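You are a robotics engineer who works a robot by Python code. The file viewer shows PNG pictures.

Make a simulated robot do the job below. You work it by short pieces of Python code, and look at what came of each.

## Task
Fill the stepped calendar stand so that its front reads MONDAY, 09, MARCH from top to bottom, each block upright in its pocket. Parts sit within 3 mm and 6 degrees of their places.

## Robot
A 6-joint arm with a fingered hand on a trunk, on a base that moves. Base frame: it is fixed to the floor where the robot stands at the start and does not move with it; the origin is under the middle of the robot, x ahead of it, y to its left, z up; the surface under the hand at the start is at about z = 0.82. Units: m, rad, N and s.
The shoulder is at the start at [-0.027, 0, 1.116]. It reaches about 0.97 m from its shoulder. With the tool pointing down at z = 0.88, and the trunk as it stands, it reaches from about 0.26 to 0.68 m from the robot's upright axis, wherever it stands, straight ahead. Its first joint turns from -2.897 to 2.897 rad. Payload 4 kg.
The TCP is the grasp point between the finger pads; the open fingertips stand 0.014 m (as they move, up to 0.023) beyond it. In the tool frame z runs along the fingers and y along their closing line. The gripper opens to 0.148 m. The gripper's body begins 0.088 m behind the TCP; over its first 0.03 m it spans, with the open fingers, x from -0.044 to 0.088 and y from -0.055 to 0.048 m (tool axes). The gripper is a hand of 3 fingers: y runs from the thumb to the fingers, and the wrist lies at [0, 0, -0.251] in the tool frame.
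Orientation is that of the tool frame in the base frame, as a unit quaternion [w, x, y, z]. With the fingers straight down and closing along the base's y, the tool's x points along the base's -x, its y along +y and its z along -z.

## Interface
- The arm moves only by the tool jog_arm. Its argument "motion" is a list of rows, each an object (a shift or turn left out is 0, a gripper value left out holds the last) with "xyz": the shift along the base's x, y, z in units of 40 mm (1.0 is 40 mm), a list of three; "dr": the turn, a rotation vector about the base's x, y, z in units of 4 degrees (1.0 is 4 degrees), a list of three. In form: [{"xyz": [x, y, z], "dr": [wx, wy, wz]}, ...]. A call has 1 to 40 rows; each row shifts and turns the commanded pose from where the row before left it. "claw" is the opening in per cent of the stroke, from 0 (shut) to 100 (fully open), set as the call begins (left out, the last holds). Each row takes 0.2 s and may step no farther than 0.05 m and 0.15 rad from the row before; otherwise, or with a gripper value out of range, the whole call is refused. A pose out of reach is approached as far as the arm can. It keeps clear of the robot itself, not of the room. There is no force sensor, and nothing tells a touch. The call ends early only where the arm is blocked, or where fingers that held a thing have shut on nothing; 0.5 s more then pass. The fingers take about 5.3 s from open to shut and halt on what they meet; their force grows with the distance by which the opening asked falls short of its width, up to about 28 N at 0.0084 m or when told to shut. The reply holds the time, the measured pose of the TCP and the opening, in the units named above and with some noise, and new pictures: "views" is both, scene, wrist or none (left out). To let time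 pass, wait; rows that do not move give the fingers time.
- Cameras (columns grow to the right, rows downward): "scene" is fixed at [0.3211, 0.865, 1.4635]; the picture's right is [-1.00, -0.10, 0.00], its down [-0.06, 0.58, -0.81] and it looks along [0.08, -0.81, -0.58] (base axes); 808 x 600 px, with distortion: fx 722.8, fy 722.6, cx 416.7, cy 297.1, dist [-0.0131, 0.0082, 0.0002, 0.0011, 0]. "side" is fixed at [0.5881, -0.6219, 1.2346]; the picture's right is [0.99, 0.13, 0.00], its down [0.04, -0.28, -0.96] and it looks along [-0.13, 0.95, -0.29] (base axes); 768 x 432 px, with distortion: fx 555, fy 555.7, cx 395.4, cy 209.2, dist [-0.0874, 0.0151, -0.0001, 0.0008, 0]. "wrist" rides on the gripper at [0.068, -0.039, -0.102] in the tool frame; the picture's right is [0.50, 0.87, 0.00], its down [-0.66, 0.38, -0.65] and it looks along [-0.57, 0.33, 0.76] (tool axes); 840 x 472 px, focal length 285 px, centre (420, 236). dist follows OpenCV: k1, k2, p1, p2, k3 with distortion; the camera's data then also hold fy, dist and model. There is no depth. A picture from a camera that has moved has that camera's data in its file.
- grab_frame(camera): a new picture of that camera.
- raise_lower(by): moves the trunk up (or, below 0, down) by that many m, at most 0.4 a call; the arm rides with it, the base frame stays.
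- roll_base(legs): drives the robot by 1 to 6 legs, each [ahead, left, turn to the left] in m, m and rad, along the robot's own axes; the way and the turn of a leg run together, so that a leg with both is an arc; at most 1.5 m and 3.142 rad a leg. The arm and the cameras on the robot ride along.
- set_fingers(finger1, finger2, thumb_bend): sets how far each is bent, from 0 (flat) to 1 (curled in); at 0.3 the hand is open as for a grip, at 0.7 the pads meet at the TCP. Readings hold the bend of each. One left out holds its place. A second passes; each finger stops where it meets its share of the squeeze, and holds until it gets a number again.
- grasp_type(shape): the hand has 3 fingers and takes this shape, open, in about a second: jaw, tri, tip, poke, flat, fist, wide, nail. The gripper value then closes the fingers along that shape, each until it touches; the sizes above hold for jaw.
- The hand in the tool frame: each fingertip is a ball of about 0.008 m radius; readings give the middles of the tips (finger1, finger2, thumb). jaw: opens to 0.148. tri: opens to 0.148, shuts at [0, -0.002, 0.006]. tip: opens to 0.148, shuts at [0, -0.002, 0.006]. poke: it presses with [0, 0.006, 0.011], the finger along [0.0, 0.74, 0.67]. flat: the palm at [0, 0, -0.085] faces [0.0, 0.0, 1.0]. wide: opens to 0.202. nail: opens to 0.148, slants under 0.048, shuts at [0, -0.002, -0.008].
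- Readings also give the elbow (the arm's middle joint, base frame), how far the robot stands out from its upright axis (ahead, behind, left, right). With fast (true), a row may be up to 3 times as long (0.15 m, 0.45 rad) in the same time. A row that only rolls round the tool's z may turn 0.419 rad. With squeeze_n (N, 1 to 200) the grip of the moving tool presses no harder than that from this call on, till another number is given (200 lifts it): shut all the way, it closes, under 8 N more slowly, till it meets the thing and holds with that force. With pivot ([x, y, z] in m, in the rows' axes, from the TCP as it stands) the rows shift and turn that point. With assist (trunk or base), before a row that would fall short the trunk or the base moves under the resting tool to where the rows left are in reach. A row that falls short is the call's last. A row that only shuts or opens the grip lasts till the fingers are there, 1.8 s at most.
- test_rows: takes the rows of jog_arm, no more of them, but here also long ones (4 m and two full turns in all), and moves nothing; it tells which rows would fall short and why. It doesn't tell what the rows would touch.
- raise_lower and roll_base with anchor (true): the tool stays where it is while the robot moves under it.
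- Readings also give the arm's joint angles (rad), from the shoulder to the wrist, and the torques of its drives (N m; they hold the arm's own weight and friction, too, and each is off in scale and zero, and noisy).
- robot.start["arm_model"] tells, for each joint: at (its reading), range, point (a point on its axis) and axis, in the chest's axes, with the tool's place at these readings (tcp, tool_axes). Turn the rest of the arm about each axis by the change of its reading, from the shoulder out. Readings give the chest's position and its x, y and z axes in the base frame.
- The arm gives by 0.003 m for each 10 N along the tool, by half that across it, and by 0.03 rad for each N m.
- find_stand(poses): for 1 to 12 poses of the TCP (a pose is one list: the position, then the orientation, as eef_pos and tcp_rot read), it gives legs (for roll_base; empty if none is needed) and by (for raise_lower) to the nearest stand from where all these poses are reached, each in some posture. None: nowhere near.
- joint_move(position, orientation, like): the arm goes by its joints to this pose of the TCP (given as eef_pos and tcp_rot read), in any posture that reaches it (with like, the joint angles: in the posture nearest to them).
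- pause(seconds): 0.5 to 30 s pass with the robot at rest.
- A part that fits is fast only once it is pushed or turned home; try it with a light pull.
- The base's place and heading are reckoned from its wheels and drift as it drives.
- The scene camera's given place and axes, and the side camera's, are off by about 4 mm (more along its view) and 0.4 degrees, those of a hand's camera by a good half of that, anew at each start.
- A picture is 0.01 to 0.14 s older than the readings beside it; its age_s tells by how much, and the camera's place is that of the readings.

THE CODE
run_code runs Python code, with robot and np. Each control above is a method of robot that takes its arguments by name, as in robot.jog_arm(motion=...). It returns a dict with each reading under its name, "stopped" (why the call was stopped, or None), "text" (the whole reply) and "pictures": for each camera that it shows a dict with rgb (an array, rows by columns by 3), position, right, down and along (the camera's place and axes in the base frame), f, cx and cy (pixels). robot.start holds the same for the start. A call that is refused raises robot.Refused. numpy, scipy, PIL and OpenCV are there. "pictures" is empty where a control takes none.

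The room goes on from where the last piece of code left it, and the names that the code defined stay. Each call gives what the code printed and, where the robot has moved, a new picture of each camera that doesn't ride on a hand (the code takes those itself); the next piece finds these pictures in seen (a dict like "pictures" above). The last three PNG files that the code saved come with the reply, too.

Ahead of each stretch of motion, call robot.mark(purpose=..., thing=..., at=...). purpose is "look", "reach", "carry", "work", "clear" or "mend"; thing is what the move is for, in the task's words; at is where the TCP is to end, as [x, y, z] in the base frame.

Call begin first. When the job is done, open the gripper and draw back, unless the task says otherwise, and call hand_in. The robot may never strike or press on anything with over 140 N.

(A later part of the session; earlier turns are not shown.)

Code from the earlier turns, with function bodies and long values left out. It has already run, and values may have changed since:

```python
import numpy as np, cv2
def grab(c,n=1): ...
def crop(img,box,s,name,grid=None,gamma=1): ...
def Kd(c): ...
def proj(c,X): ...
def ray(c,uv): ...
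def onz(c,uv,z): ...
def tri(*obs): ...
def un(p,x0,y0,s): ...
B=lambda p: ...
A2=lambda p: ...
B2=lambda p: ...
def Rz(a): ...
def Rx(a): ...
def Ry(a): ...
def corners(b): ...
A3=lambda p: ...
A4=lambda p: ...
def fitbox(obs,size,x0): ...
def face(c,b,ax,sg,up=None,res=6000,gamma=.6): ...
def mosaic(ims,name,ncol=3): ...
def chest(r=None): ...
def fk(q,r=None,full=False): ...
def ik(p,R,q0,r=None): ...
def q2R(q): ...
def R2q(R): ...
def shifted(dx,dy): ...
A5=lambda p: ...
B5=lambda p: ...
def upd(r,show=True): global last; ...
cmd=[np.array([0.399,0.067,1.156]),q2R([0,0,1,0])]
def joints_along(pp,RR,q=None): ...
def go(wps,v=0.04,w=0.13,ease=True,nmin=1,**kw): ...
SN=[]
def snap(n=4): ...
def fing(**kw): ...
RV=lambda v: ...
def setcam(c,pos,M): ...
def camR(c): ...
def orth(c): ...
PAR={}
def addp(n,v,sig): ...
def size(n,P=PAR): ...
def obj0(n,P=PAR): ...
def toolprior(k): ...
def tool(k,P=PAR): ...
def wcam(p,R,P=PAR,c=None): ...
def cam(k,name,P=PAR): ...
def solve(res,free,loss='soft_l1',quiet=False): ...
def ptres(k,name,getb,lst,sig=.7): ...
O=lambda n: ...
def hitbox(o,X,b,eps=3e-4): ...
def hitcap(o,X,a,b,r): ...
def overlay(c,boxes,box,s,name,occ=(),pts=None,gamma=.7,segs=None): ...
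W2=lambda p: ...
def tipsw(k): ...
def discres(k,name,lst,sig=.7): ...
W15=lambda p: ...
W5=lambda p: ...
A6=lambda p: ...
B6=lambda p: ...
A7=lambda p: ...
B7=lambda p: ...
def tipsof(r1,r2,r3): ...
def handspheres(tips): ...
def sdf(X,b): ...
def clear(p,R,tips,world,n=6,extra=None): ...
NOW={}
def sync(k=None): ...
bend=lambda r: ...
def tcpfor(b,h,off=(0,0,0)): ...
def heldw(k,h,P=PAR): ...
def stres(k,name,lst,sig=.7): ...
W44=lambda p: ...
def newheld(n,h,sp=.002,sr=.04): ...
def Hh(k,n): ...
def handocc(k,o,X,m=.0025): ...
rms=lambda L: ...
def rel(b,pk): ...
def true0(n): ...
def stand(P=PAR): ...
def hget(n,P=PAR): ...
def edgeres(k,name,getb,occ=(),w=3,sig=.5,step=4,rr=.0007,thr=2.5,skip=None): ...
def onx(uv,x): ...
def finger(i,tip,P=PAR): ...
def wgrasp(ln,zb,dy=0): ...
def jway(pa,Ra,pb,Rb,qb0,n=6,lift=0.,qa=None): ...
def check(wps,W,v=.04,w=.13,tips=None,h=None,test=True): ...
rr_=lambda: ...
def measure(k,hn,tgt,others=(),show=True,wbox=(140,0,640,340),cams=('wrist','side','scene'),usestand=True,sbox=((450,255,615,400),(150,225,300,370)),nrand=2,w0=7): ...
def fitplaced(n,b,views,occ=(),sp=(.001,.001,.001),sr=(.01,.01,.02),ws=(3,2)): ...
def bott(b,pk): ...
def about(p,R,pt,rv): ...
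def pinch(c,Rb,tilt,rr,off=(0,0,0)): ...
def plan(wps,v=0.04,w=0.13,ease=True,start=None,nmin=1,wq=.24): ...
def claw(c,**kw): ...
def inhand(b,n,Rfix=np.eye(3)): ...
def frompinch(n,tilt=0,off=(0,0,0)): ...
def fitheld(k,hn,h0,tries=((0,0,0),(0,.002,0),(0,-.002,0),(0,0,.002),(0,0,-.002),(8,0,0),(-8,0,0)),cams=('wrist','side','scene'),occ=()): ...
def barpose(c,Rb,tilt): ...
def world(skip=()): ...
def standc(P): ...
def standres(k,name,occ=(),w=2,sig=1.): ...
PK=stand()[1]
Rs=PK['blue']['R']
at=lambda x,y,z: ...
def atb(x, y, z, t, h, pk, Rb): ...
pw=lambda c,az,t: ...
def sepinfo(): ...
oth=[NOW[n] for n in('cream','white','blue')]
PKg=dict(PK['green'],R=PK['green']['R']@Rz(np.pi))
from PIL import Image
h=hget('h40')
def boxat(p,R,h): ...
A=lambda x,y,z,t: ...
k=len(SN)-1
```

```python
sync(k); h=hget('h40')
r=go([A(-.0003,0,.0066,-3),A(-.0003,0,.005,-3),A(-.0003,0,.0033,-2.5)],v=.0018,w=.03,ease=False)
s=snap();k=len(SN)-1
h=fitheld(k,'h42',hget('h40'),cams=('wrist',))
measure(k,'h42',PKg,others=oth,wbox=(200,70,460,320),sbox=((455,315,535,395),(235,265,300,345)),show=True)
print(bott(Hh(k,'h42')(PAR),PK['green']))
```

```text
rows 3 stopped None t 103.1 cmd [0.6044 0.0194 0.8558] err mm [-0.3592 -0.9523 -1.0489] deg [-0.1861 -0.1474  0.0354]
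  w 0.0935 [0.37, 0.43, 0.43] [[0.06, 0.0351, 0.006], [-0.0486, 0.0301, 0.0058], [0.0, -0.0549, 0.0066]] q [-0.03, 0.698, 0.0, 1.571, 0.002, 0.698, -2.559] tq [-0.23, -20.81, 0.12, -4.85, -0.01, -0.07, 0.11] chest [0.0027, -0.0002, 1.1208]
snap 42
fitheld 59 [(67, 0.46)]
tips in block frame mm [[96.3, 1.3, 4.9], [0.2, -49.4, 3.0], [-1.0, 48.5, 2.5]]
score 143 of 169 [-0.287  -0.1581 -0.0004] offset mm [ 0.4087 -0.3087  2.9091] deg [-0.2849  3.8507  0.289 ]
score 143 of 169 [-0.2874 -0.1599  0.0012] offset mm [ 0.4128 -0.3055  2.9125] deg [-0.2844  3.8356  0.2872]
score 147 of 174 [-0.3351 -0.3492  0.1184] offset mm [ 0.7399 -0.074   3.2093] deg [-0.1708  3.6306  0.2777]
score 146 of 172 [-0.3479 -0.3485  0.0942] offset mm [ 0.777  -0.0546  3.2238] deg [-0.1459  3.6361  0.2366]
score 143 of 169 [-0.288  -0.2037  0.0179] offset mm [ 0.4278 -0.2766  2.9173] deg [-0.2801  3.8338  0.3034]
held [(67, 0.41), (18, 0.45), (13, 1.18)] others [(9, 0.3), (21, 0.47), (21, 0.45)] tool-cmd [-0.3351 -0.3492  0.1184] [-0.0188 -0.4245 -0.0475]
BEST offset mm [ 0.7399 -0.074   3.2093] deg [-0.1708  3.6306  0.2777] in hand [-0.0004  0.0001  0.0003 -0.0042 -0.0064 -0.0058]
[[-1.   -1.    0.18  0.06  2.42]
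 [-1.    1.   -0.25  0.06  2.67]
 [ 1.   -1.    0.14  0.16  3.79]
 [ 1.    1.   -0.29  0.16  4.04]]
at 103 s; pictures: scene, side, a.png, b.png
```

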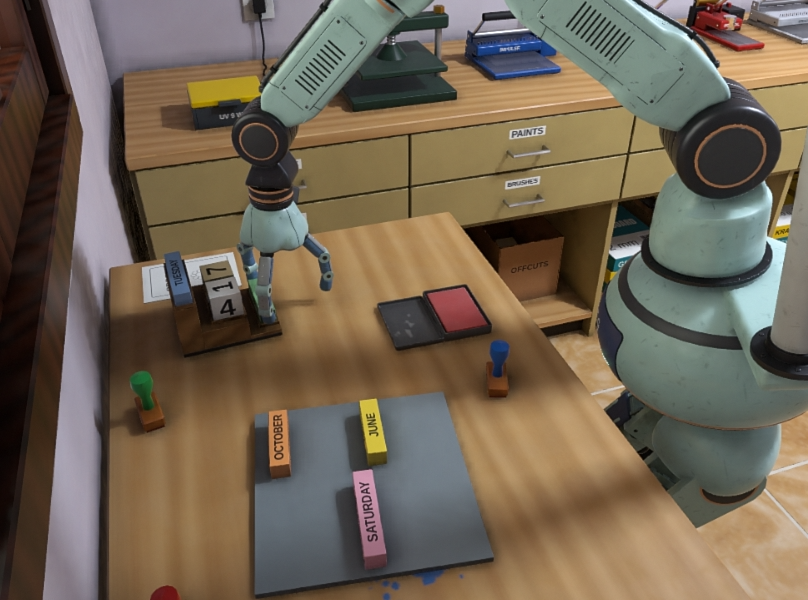

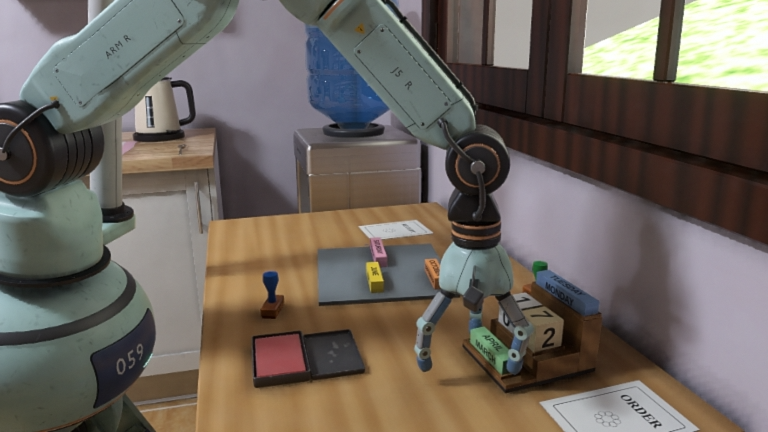

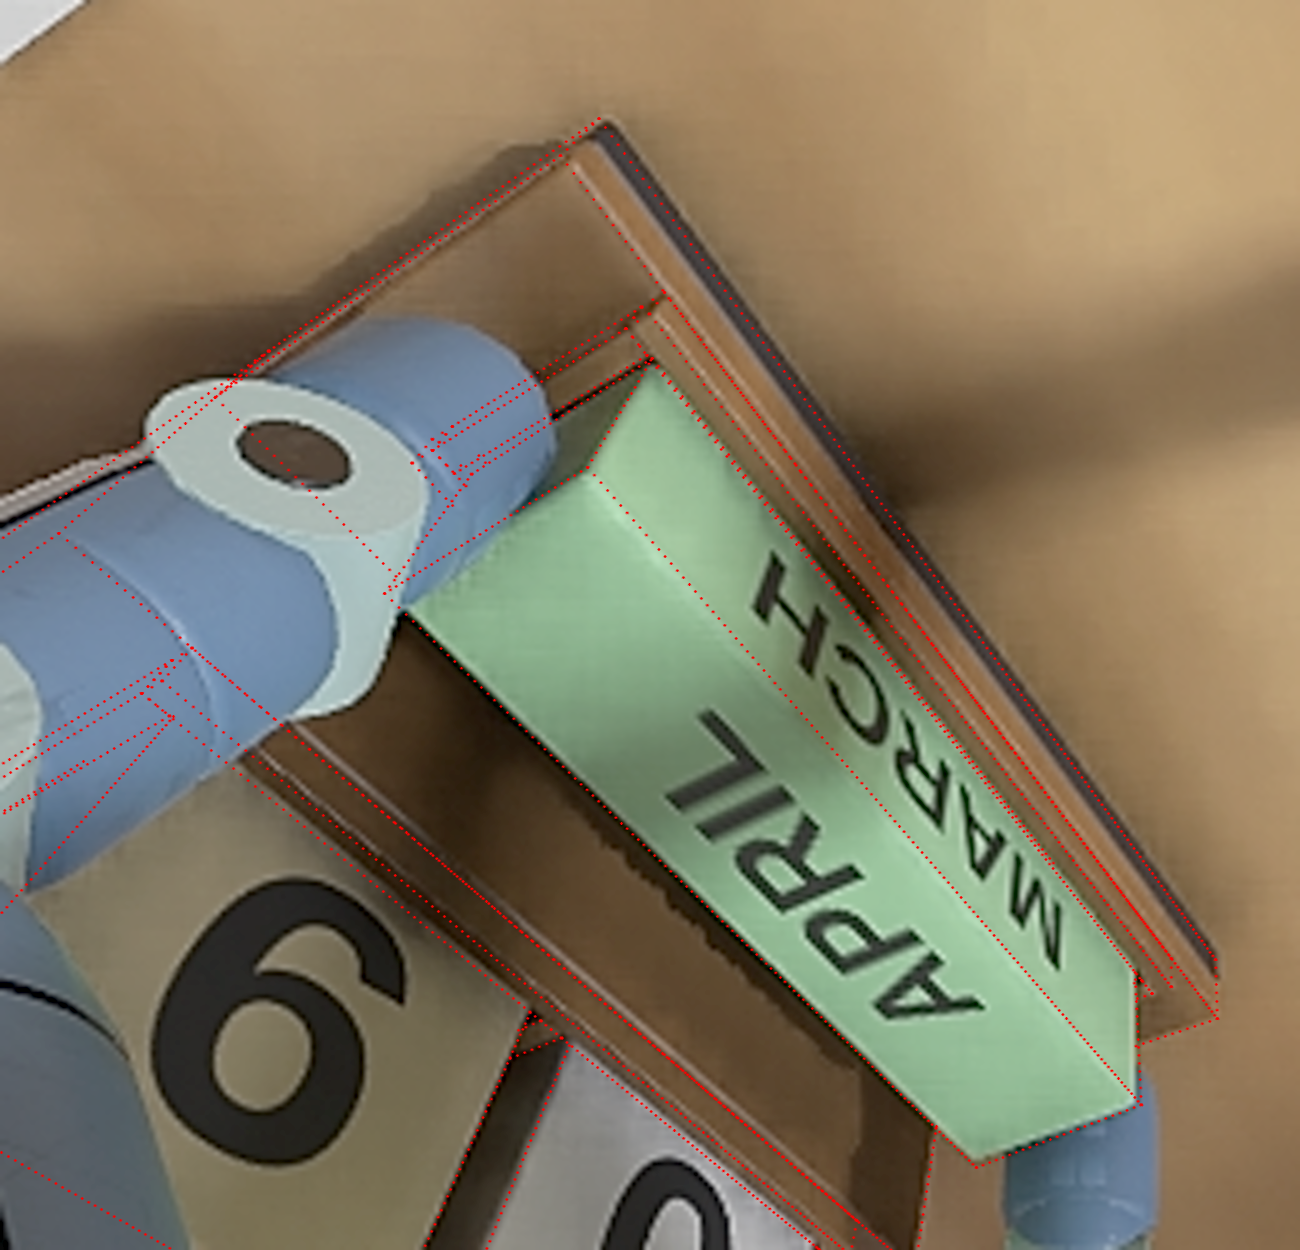

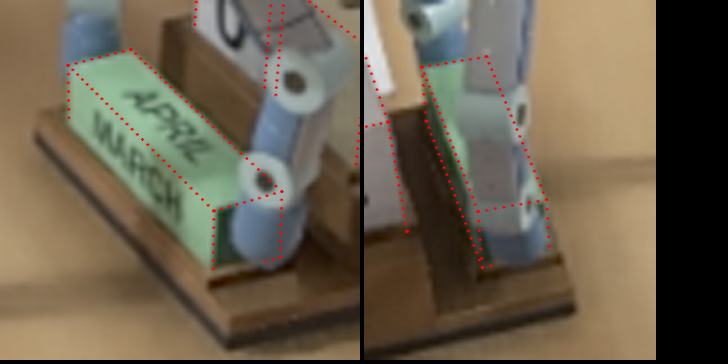

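```python
import cv2
def shift(k1,k2,box):
    x0,y0,x1,y1=box
    a=cv2.cvtColor(SN[k1]['wrist']['rgb'],cv2.COLOR_RGB2GRAY).astype(np.float32)[y0:y1,x0:x1]
    b=cv2.cvtColor(SN[k2]['wrist']['rgb'],cv2.COLOR_RGB2GRAY).astype(np.float32)[y0:y1,x0:x1]
    W=np.eye(2,3,dtype=np.float32)
    cc,W=cv2.findTransformECC(a,b,W,cv2.MOTION_TRANSLATION)
    return round(cc,3),W[:,2].round(2)
print(shift(41,42,(340,215,390,265)),shift(41,42,(345,180,365,205)))
h=hget('h40')
r=go([A(-.0001,0,.0018,-1.2),A(0,0,.0001,0.3)],v=.0018,w=.03,ease=False)
s=snap();k=len(SN)-1
print(shift(41,k,(340,215,390,265)),shift(41,k,(345,180,365,205)))
newheld('h43',hget('h40'),.0003,.01)
measure(k,'h43',PKg,others=oth,wbox=(200,70,460,320),sbox=((455,315,535,395),(235,265,300,345)),show=True)
print(bott(Hh(k,'h43')(PAR),PK['green']))
```

```text
(0.997, array([-0.01,  0.01], dtype=float32)) (0.986, array([-0.03,  0.03], dtype=float32))
rows 2 stopped None t 103.9 cmd [0.6055 0.0199 0.854 ] err mm [-1.0689 -1.0347  0.1324] deg [-0.0742 -0.011   0.1355]
  w 0.0935 [0.37, 0.43, 0.43] [[0.06, 0.0351, 0.006], [-0.0486, 0.0301, 0.0058], [0.0, -0.0549, 0.0066]] q [-0.038, 0.728, 0.0, 1.511, -0.024, 0.775, -2.529] tq [0.35, -20.32, 0.09, -3.94, 0.1, -0.03, 0.03] chest [0.0023, -0.0002, 1.1208]
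snap 43
(0.959, array([0.45, 0.15], dtype=float32)) (0.933, array([ 0.43, -0.18], dtype=float32))
score 131 of 160 [-0.2503  0.2956  0.1876] offset mm [-0.0033 -0.3868  0.5793] deg [-0.0723  1.4835 -0.1181]
score 131 of 160 [-0.2503  0.2953  0.1879] offset mm [-0.0031 -0.3866  0.5795] deg [-0.0721  1.4834 -0.1181]
score 134 of 160 [ 0.3256  0.4777 -0.0451] offset mm [-0.4843 -0.4214  0.4582] deg [0.2111 1.4108 0.3189]
score 134 of 161 [ 0.3292  0.4722 -0.0295] offset mm [-0.4811 -0.4107  0.4709] deg [0.2275 1.3899 0.3157]
score 134 of 161 [ 0.3399  0.5418 -0.0697] offset mm [-0.5291 -0.4647  0.4387] deg [0.2025 1.4097 0.2931]
held [(65, 0.49), (20, 0.46), (7, 0.6)] others [(9, 0.58), (19, 0.35), (15, 0.48)] tool-cmd [ 0.3292  0.4722 -0.0295] [ 0.0516 -0.2382  0.4671]
BEST offset mm [-0.4811 -0.4107  0.4709] deg [0.2275 1.3899 0.3157] in hand [ 0.0001  0.     -0.0003  0.0153 -0.0204  0.0028]
[[-1.    1.    0.51  0.31  0.04]
 [-1.   -1.    0.99  0.31  0.39]
 [ 1.    1.    0.5   0.43  0.56]
 [ 1.   -1.    0.98  0.43  0.91]]
at 104 s; pictures: scene, side, a.png, b.png
```

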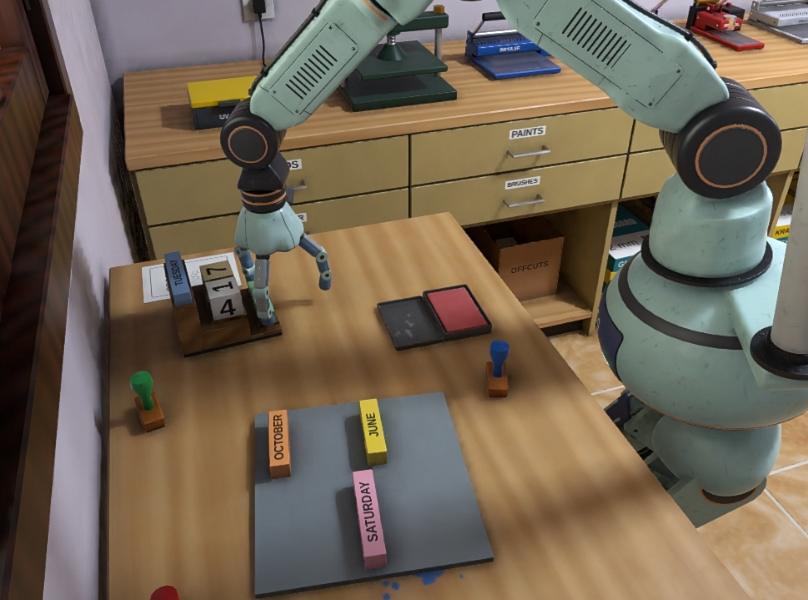

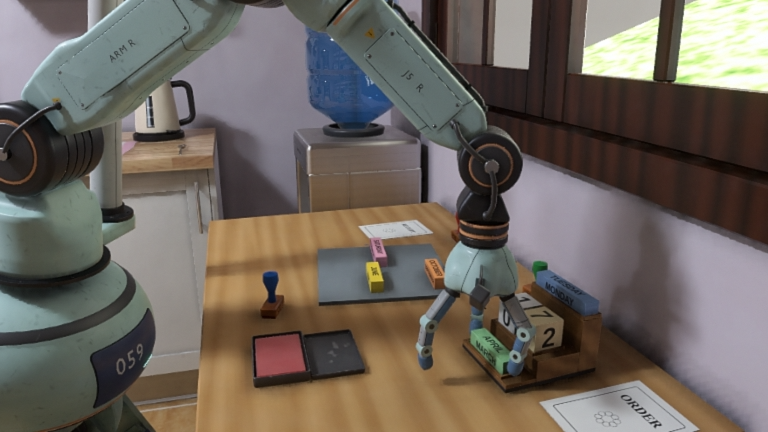

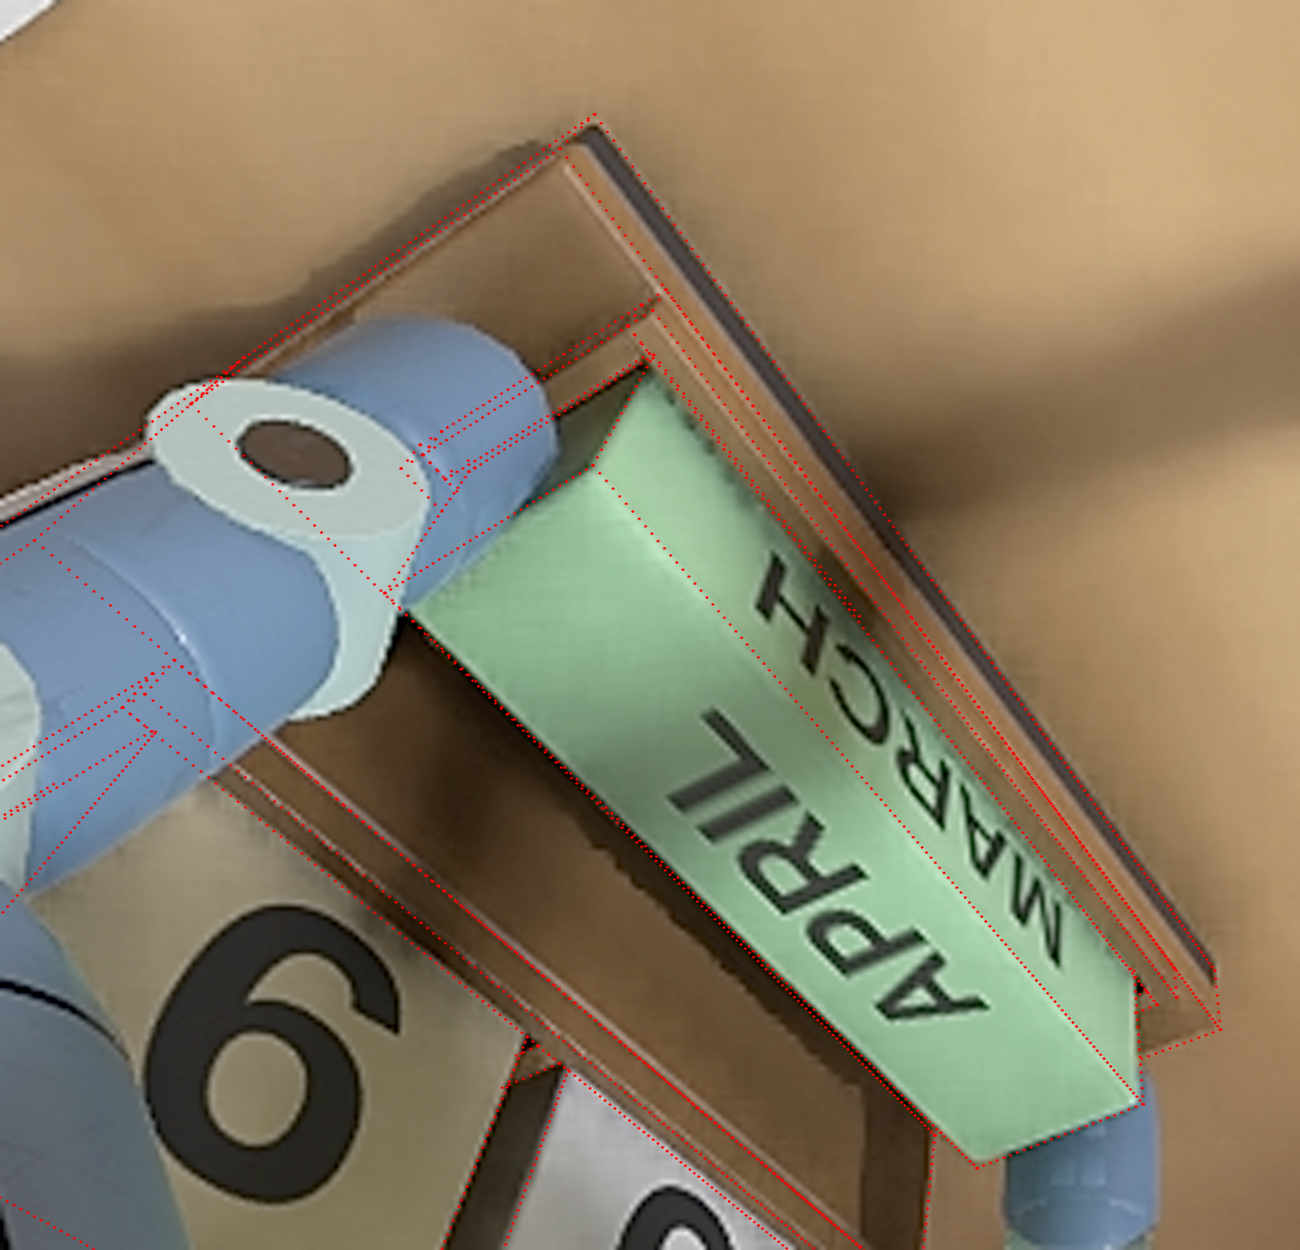

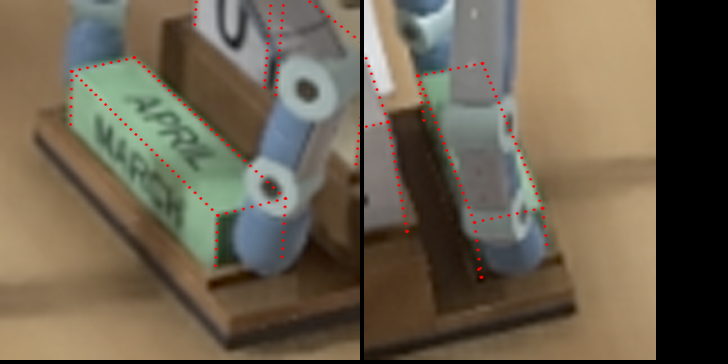

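```python
p0,R0=cmd[0].copy(),cmd[1].copy()
pend=p0+Rs@np.array([-.13,0,.17])
robot.mark(purpose='clear',thing='MARCH block',at=pend.round(4).tolist())
r=fing(finger2=bend(.066),thumb_bend=bend(.064))
s=snap();k=len(SN)-1
NOW['green']=dict(NOW['green'],c=PK['green']['c'].copy(),R=PKg['R'].copy())
w1=[(p0+[0,0,.022],R0),(p0+Rs@np.array([-.008,0,.045]),R0)]
w2=[(pend,R0)]
print(check(w1+w2,world([]),v=.03,w=.1))
Image.fromarray(s['wrist']['rgb'][60:340,200:480]).resize((1120,1120),Image.LANCZOS).save('a.png')
```

```text
fingers None 104.8 0.1017 [0.37, 0.37, 0.38] [[0.06, 0.0351, 0.006], [-0.0587, 0.0336, 0.0063], [0.0001, -0.0664, 0.0056]] err [-1.2689 -0.5347 -0.9676] [-0.11, -20.95, 0.16, -4.75, 0.03, 0.02, 0.07]
snap 44
rows 8 max dq [0.0273 0.0831 0.0685 0.0045 0.037  0.0298 0.    ] end [ 0.0869  0.2129  1.8711  0.0017  0.9284 -2.6719  0.    ] ikerr 2.1106521326683727e-09
[5.2, 8.2, 27.9, 47.9, 76.7, 109.0, 143.3, 171.9, 176.8] (5.2, 'f2tip', 's1')
every row is in reach
fingertips at the last pose, as now bent (base frame): [[0.428, -0.074, 1.019], [0.491, 0.027, 1.017], [0.545, -0.076, 1.018]]
[[-0.0394  0.7299  1.5095 -0.0213  0.7738 -2.5304  0.    ]
 [-0.0395  0.7009  1.51   -0.0208  0.8024 -2.5311  0.    ]
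 [-0.0327  0.6308  1.543  -0.0189  0.8394 -2.5397  0.    ]
 [-0.0204  0.5568  1.5933 -0.0164  0.8629 -2.5538  0.    ]
 [-0.0044  0.4797  1.6491 -0.0135  0.8839 -2.5718  0.    ]
 [ 0.0165  0.3997  1.711  -0.0099  0.9019 -2.595   0.    ]
 [ 0.0436  0.3165  1.7795 -0.0054  0.9163 -2.6247  0.    ]
 [ 0.0709  0.2479  1.8394 -0.0009  0.925  -2.6545  0.    ]
 [ 0.0869  0.2129  1.8711  0.0017  0.9284 -2.6719  0.    ]]
at 105 s; pictures: scene, side, a.png
```

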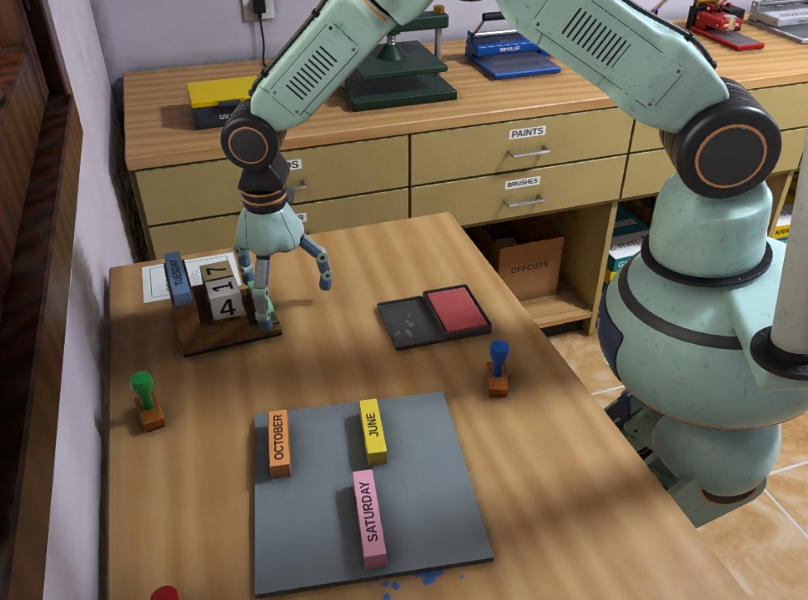

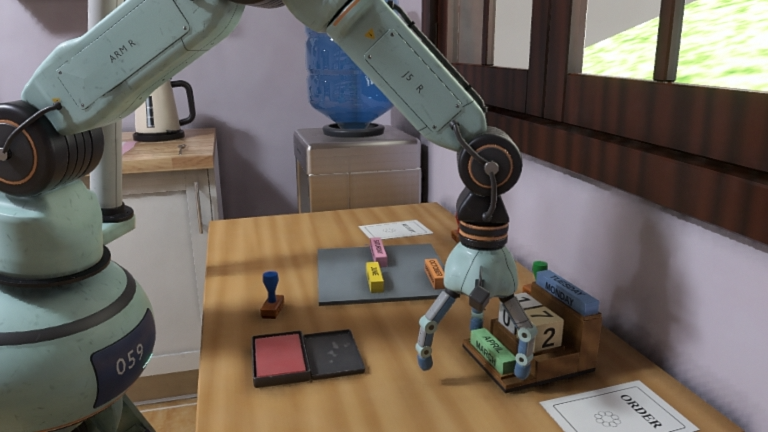

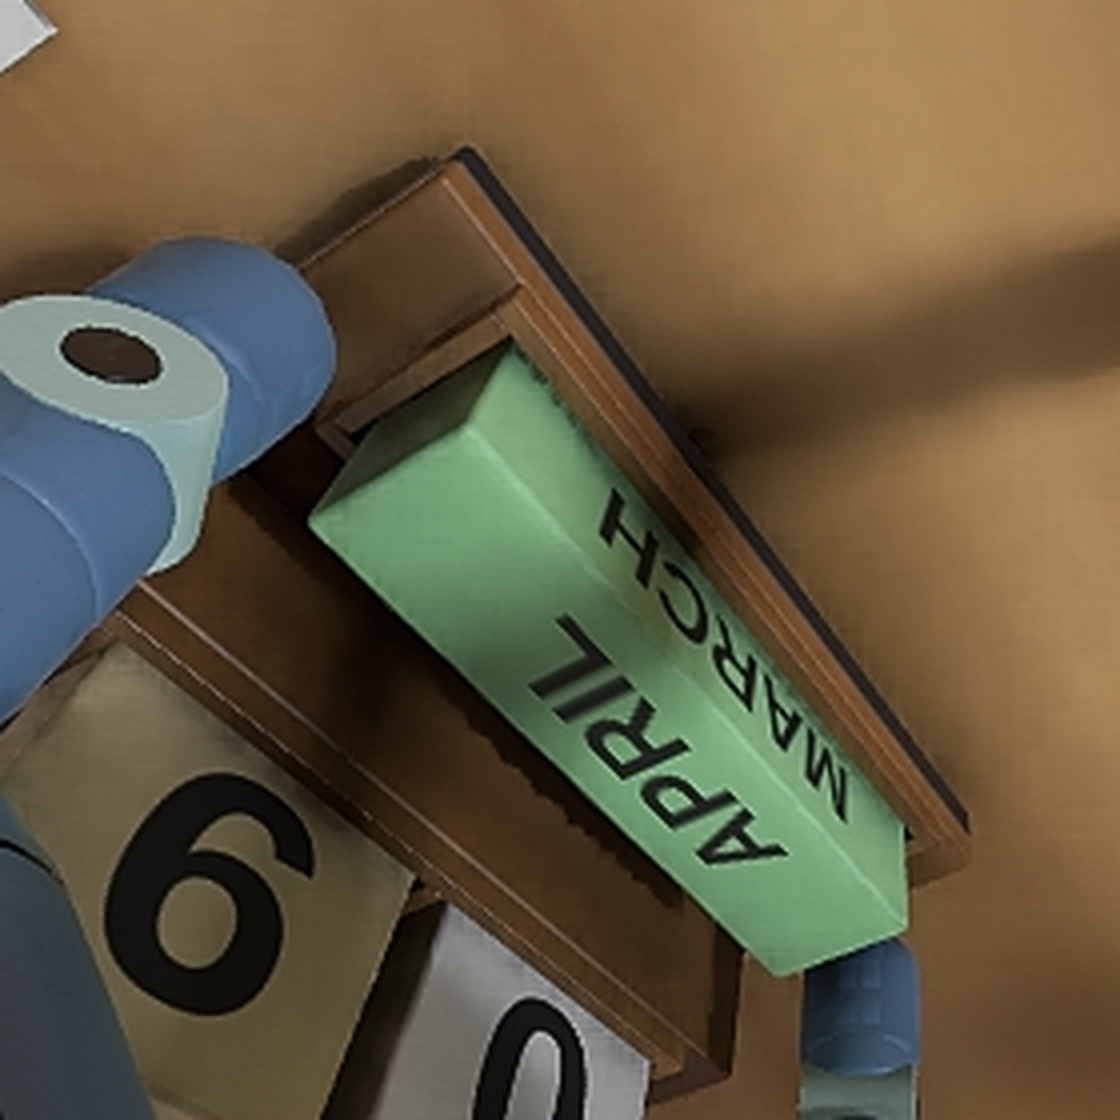

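```python
r=go(w1,v=.025,w=.1)
s=snap();k1=len(SN)-1
r=go(w2,v=.04,w=.1,claw=100)
s=snap();k=len(SN)-1
names=['blue','white','cream','green']
for n in names:
    occ=[NOW[m] for m in names if m!=n]
    try:
        b=fitplaced(n,NOW[n],[(k,'side'),(k,'scene')],occ=occ)
        if isinstance(b,dict): NOW[n]=b; print(n); print(bott(b,PK[n]))
    except Exception as e: print(n,'ERR',e)
Image.fromarray(s['side']['rgb'][255:400,450:615]).resize((1155,1015),Image.LANCZOS).save('a.png')
Image.fromarray(s['scene']['rgb'][235:370,150:300]).resize((1050,945),Image.LANCZOS).save('b.png')
Image.fromarray(np.vstack([SN[k1]['wrist']['rgb'],s['wrist']['rgb']])).resize((1260,1416),Image.LANCZOS).rotate(180).save('c.png')
```

```text
rows 2 stopped None t 105.7 cmd [0.5984 0.0162 0.899 ] err mm [-0.7851 -0.1172 -1.4676] deg [-0.1318  0.0889 -0.0649]
  w 0.1016 [0.37, 0.38, 0.38] [[0.06, 0.0351, 0.006], [-0.0583, 0.0341, 0.0055], [-0.0004, -0.0656, 0.0059]] q [-0.033, 0.635, 0.0, 1.545, -0.023, 0.834, -2.538] tq [-0.17, -20.08, 0.19, -5.08, 0.02, 0.02, 0.05] chest [0.0025, -0.0002, 1.1208]
snap 45
rows 5 stopped None t 107.1 cmd [ 0.4904 -0.0405  1.024 ] err mm [-2.1578 -0.5242 -1.7676] deg [-0.1753 -0.0668  0.0363]
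  w 0.1465 [0.3, 0.3, 0.31] [[0.0705, 0.0411, 0.0065], [-0.0705, 0.0406, 0.0052], [-0.0002, -0.0819, 0.0061]] q [0.087, 0.208, 0.0, 1.88, 0.0, 0.925, -2.672] tq [-0.2, -14.14, 0.08, -5.5, -0.05, 0.02, 0.11] chest [0.0026, -0.0002, 1.1208]
snap 46
blue [(30, 1.5), (25, 0.32)] offset mm [-0.3407  0.1389  0.0384] deg [-0.0262  0.5526  0.1865]
blue
[[ 1.    1.   -0.48 -0.02  0.23]
 [-1.    1.   -0.48 -0.19  0.37]
 [ 1.   -1.    0.35 -0.02  0.43]
 [-1.   -1.    0.35 -0.18  0.57]]
white [(35, 0.57), (40, 0.67)] offset mm [-0.1052 -0.1399  0.0284] deg [-0.0933  0.1404  0.0757]
white
[[ 1.    1.   -1.09 -0.12 -0.24]
 [-1.    1.   -1.08 -0.   -0.08]
 [ 1.   -1.   -1.2  -0.12 -0.08]
 [-1.   -1.   -1.2  -0.    0.08]]
cream [(41, 0.41), (30, 0.86)] offset mm [-0.284  -0.0887 -0.009 ] deg [-0.0778  0.1481  0.5752]
cream
[[ 1.   -1.    0.19  0.47 -0.27]
 [ 1.    1.   -0.91  0.45 -0.25]
 [-1.   -1.    0.21 -0.64  0.06]
 [-1.    1.   -0.9  -0.65  0.08]]
green [(27, 0.27), (28, 0.67)] offset mm [-0.1077 -0.4549  0.689 ] deg [0.0526 0.0146 0.1128]
green
[[-1.    1.    0.02  0.42  0.65]
 [ 1.    1.    0.02  0.47  0.65]
 [-1.   -1.    0.2   0.42  0.73]
 [ 1.   -1.    0.2   0.47  0.73]]
at 107 s; pictures: scene, side, a.png, b.png, c.png
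```

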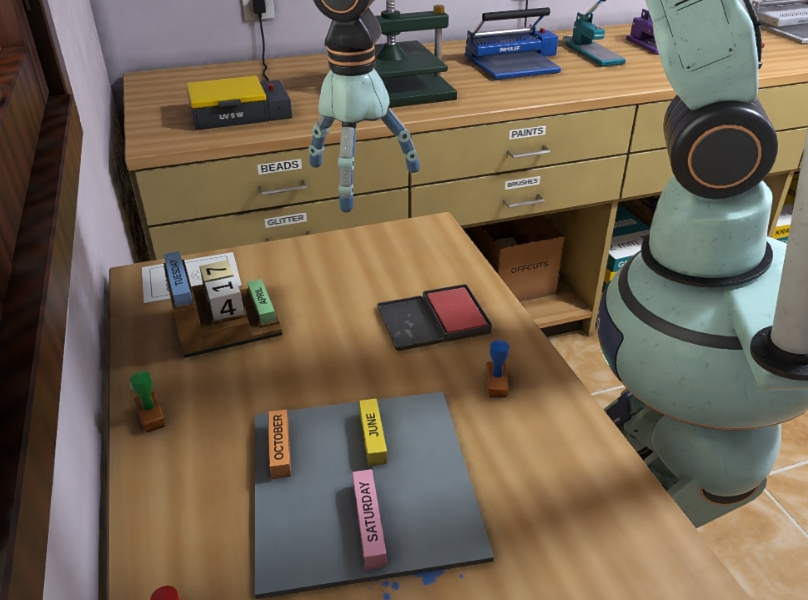

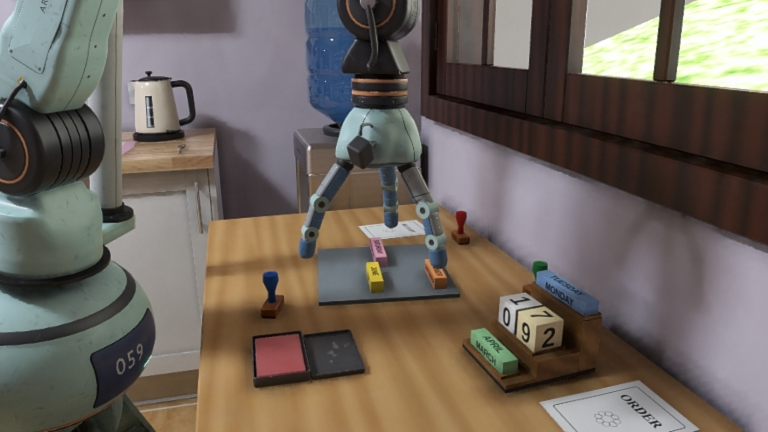

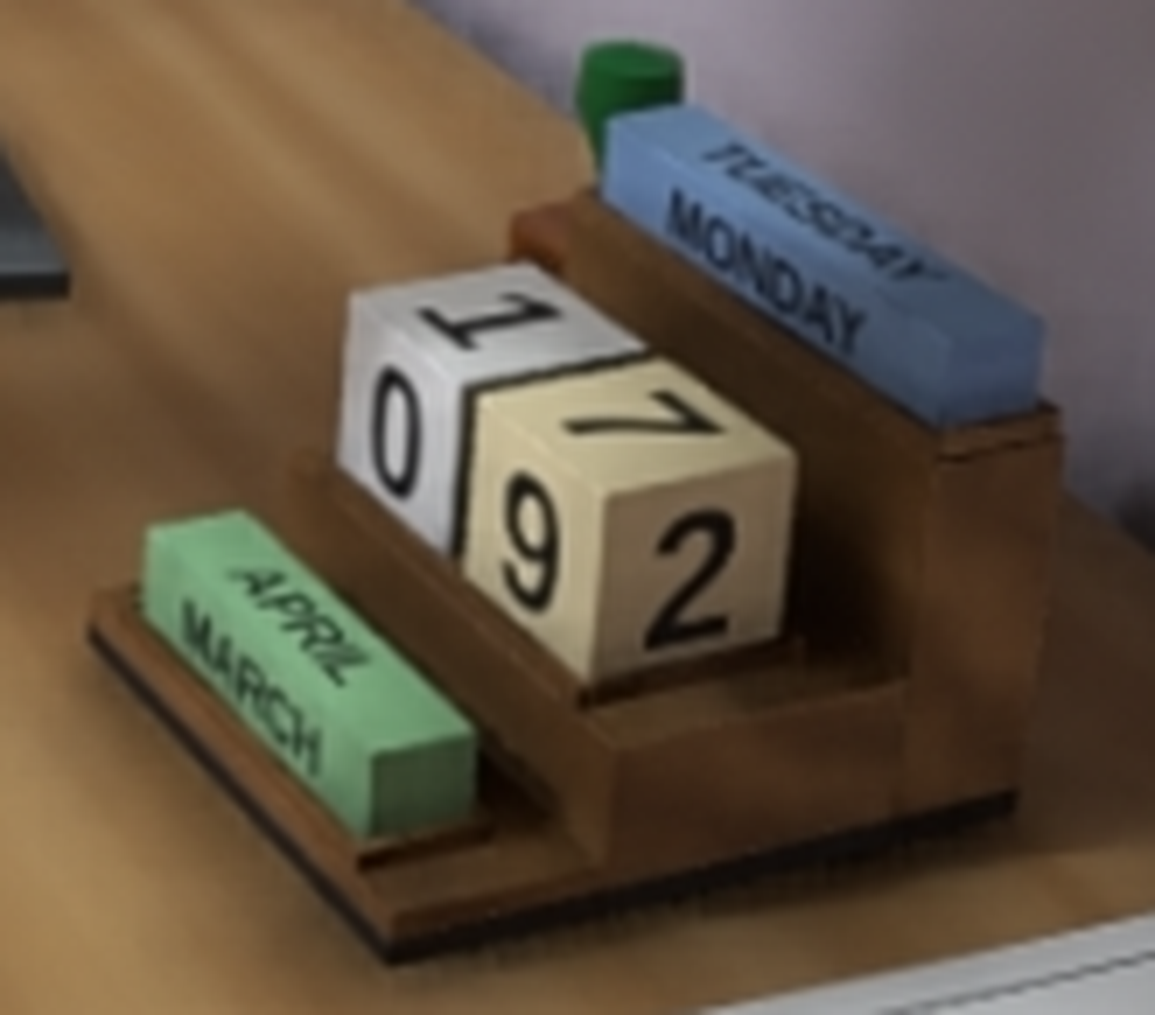

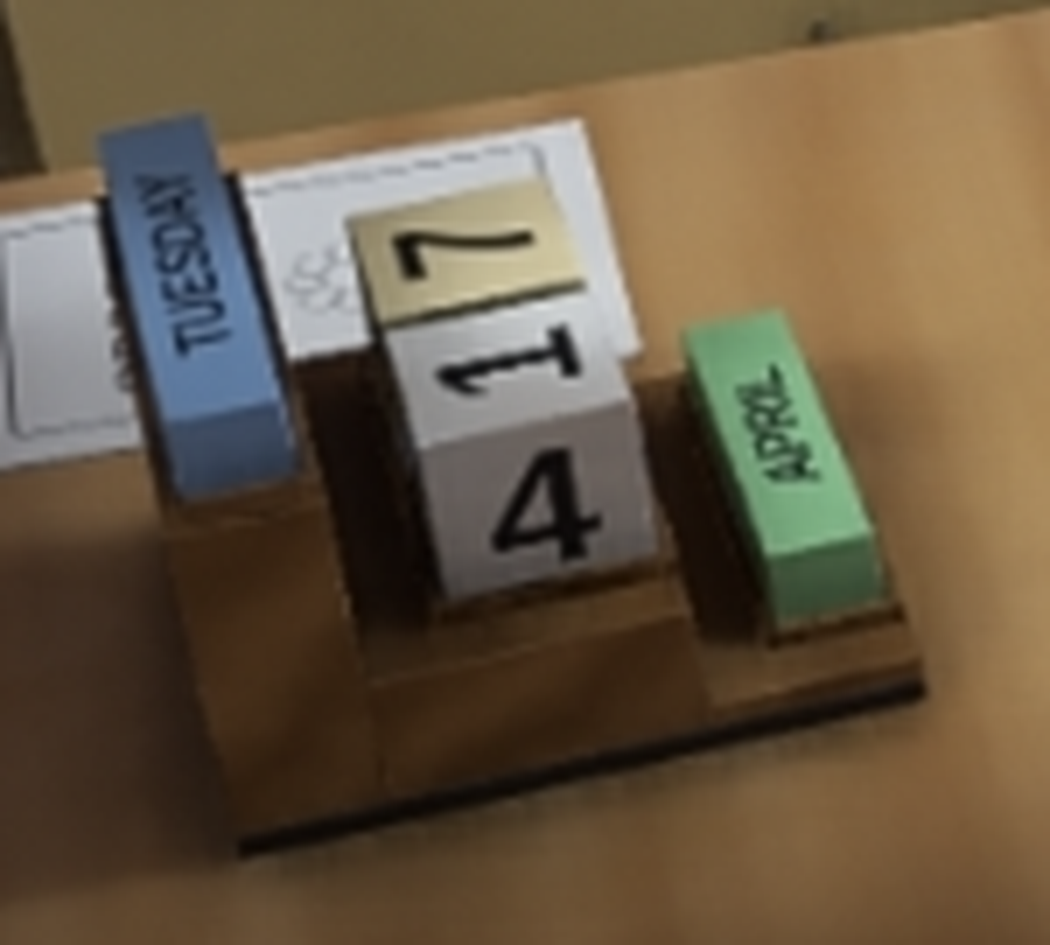

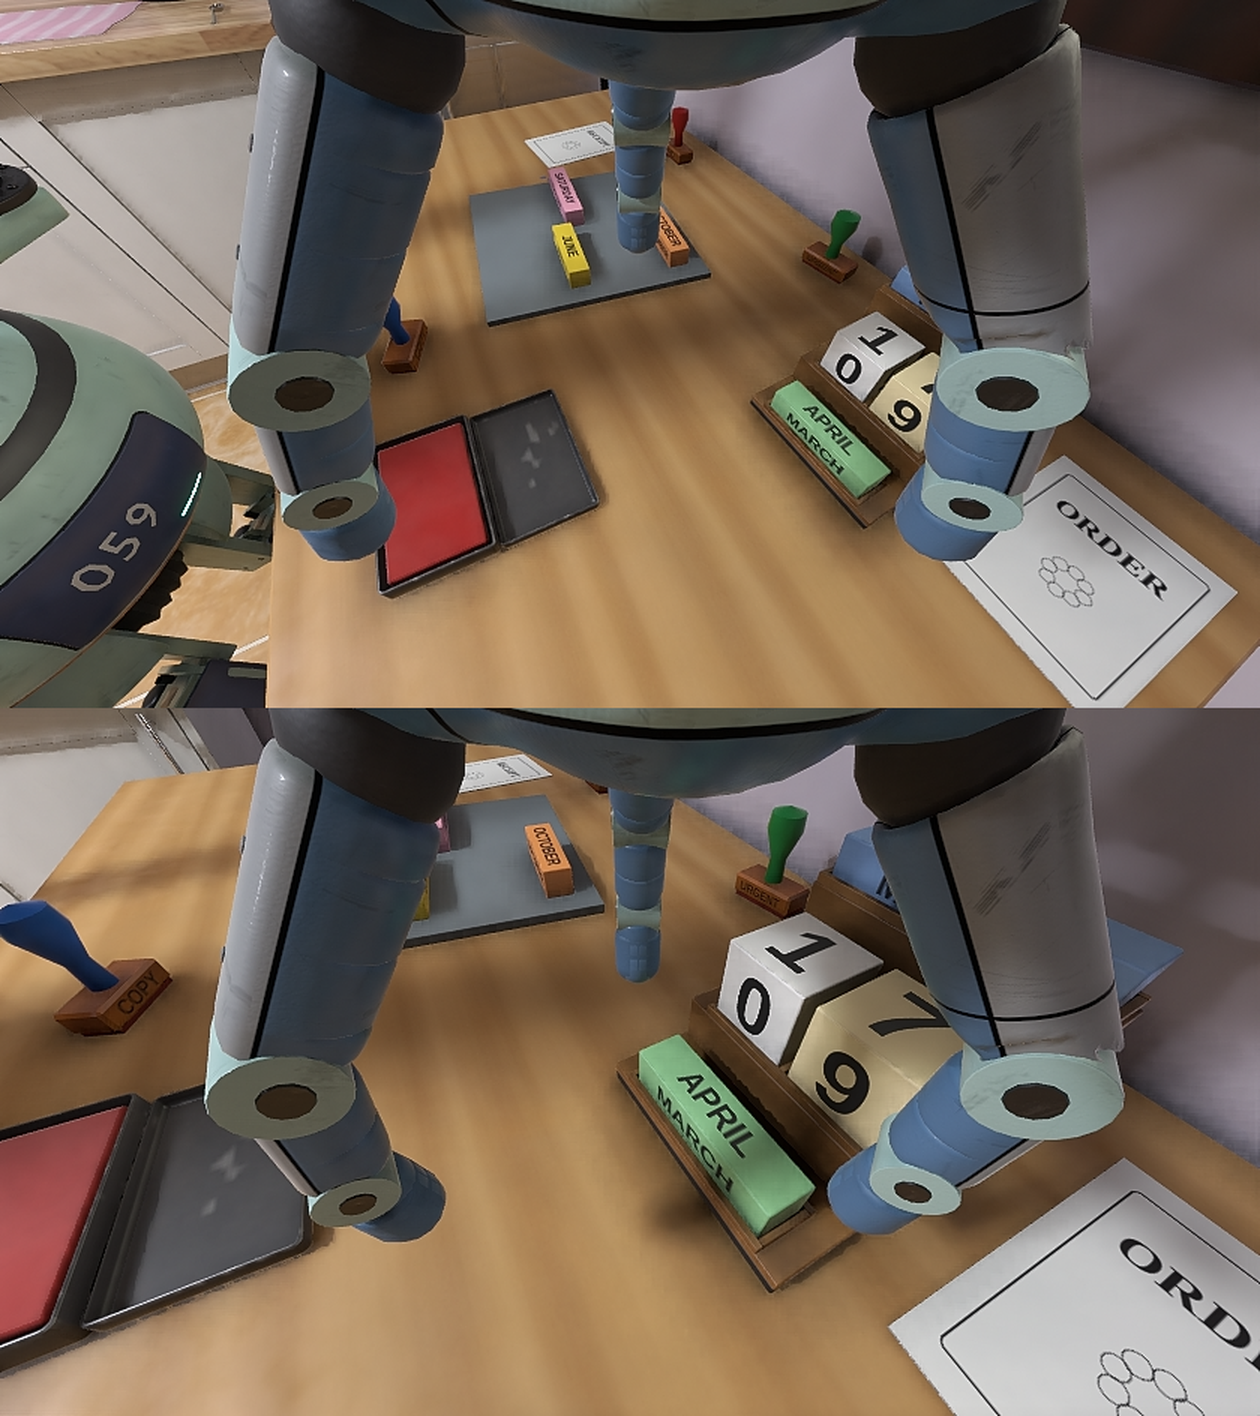

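```python
st=robot.start['pictures']
print(list(st.keys()))
a=st['scene']['rgb']; b=s['scene']['rgb']
Image.fromarray(np.hstack([a[200:600,90:560],b[200:600,90:560]])).resize((1504,640),Image.LANCZOS).save('a.png')
a=st['side']['rgb'] if 'side' in st else SN[0]['side']['rgb']; b=s['side']['rgb']
Image.fromarray(np.hstack([a[190:432,230:720],b[190:432,230:720]])).resize((1568,387),Image.LANCZOS).save('b.png')
```

```text
['scene', 'wrist', 'side']
at 107 s; pictures: a.png, b.png
```

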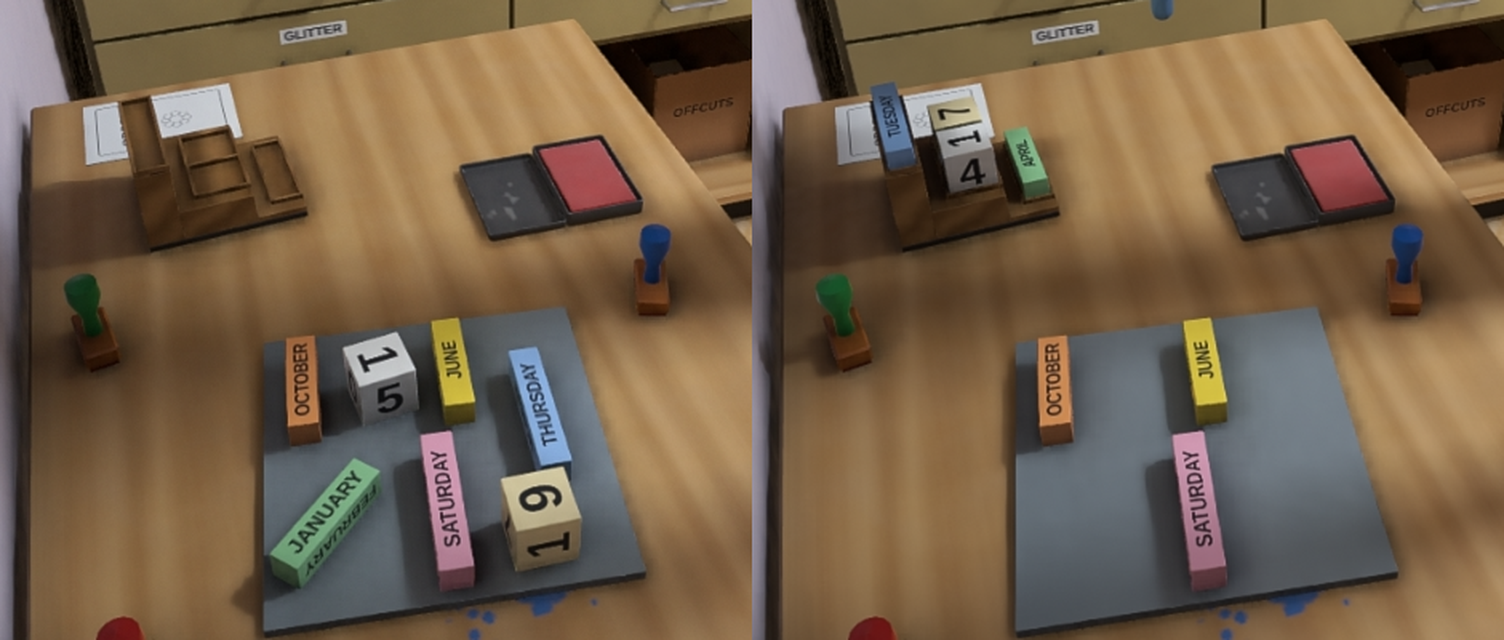

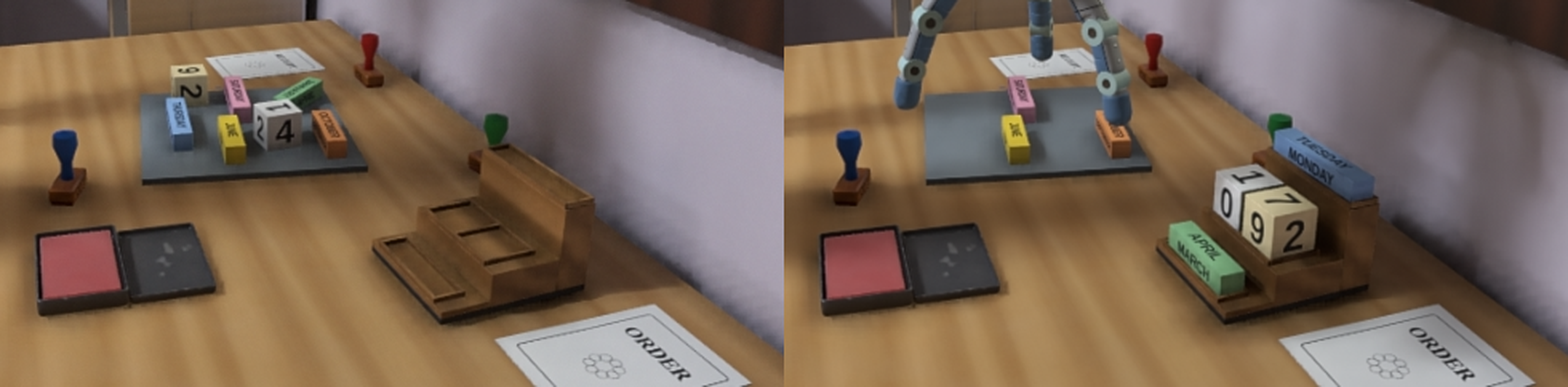

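Request:
hand_in()

```text
Handed in.
```

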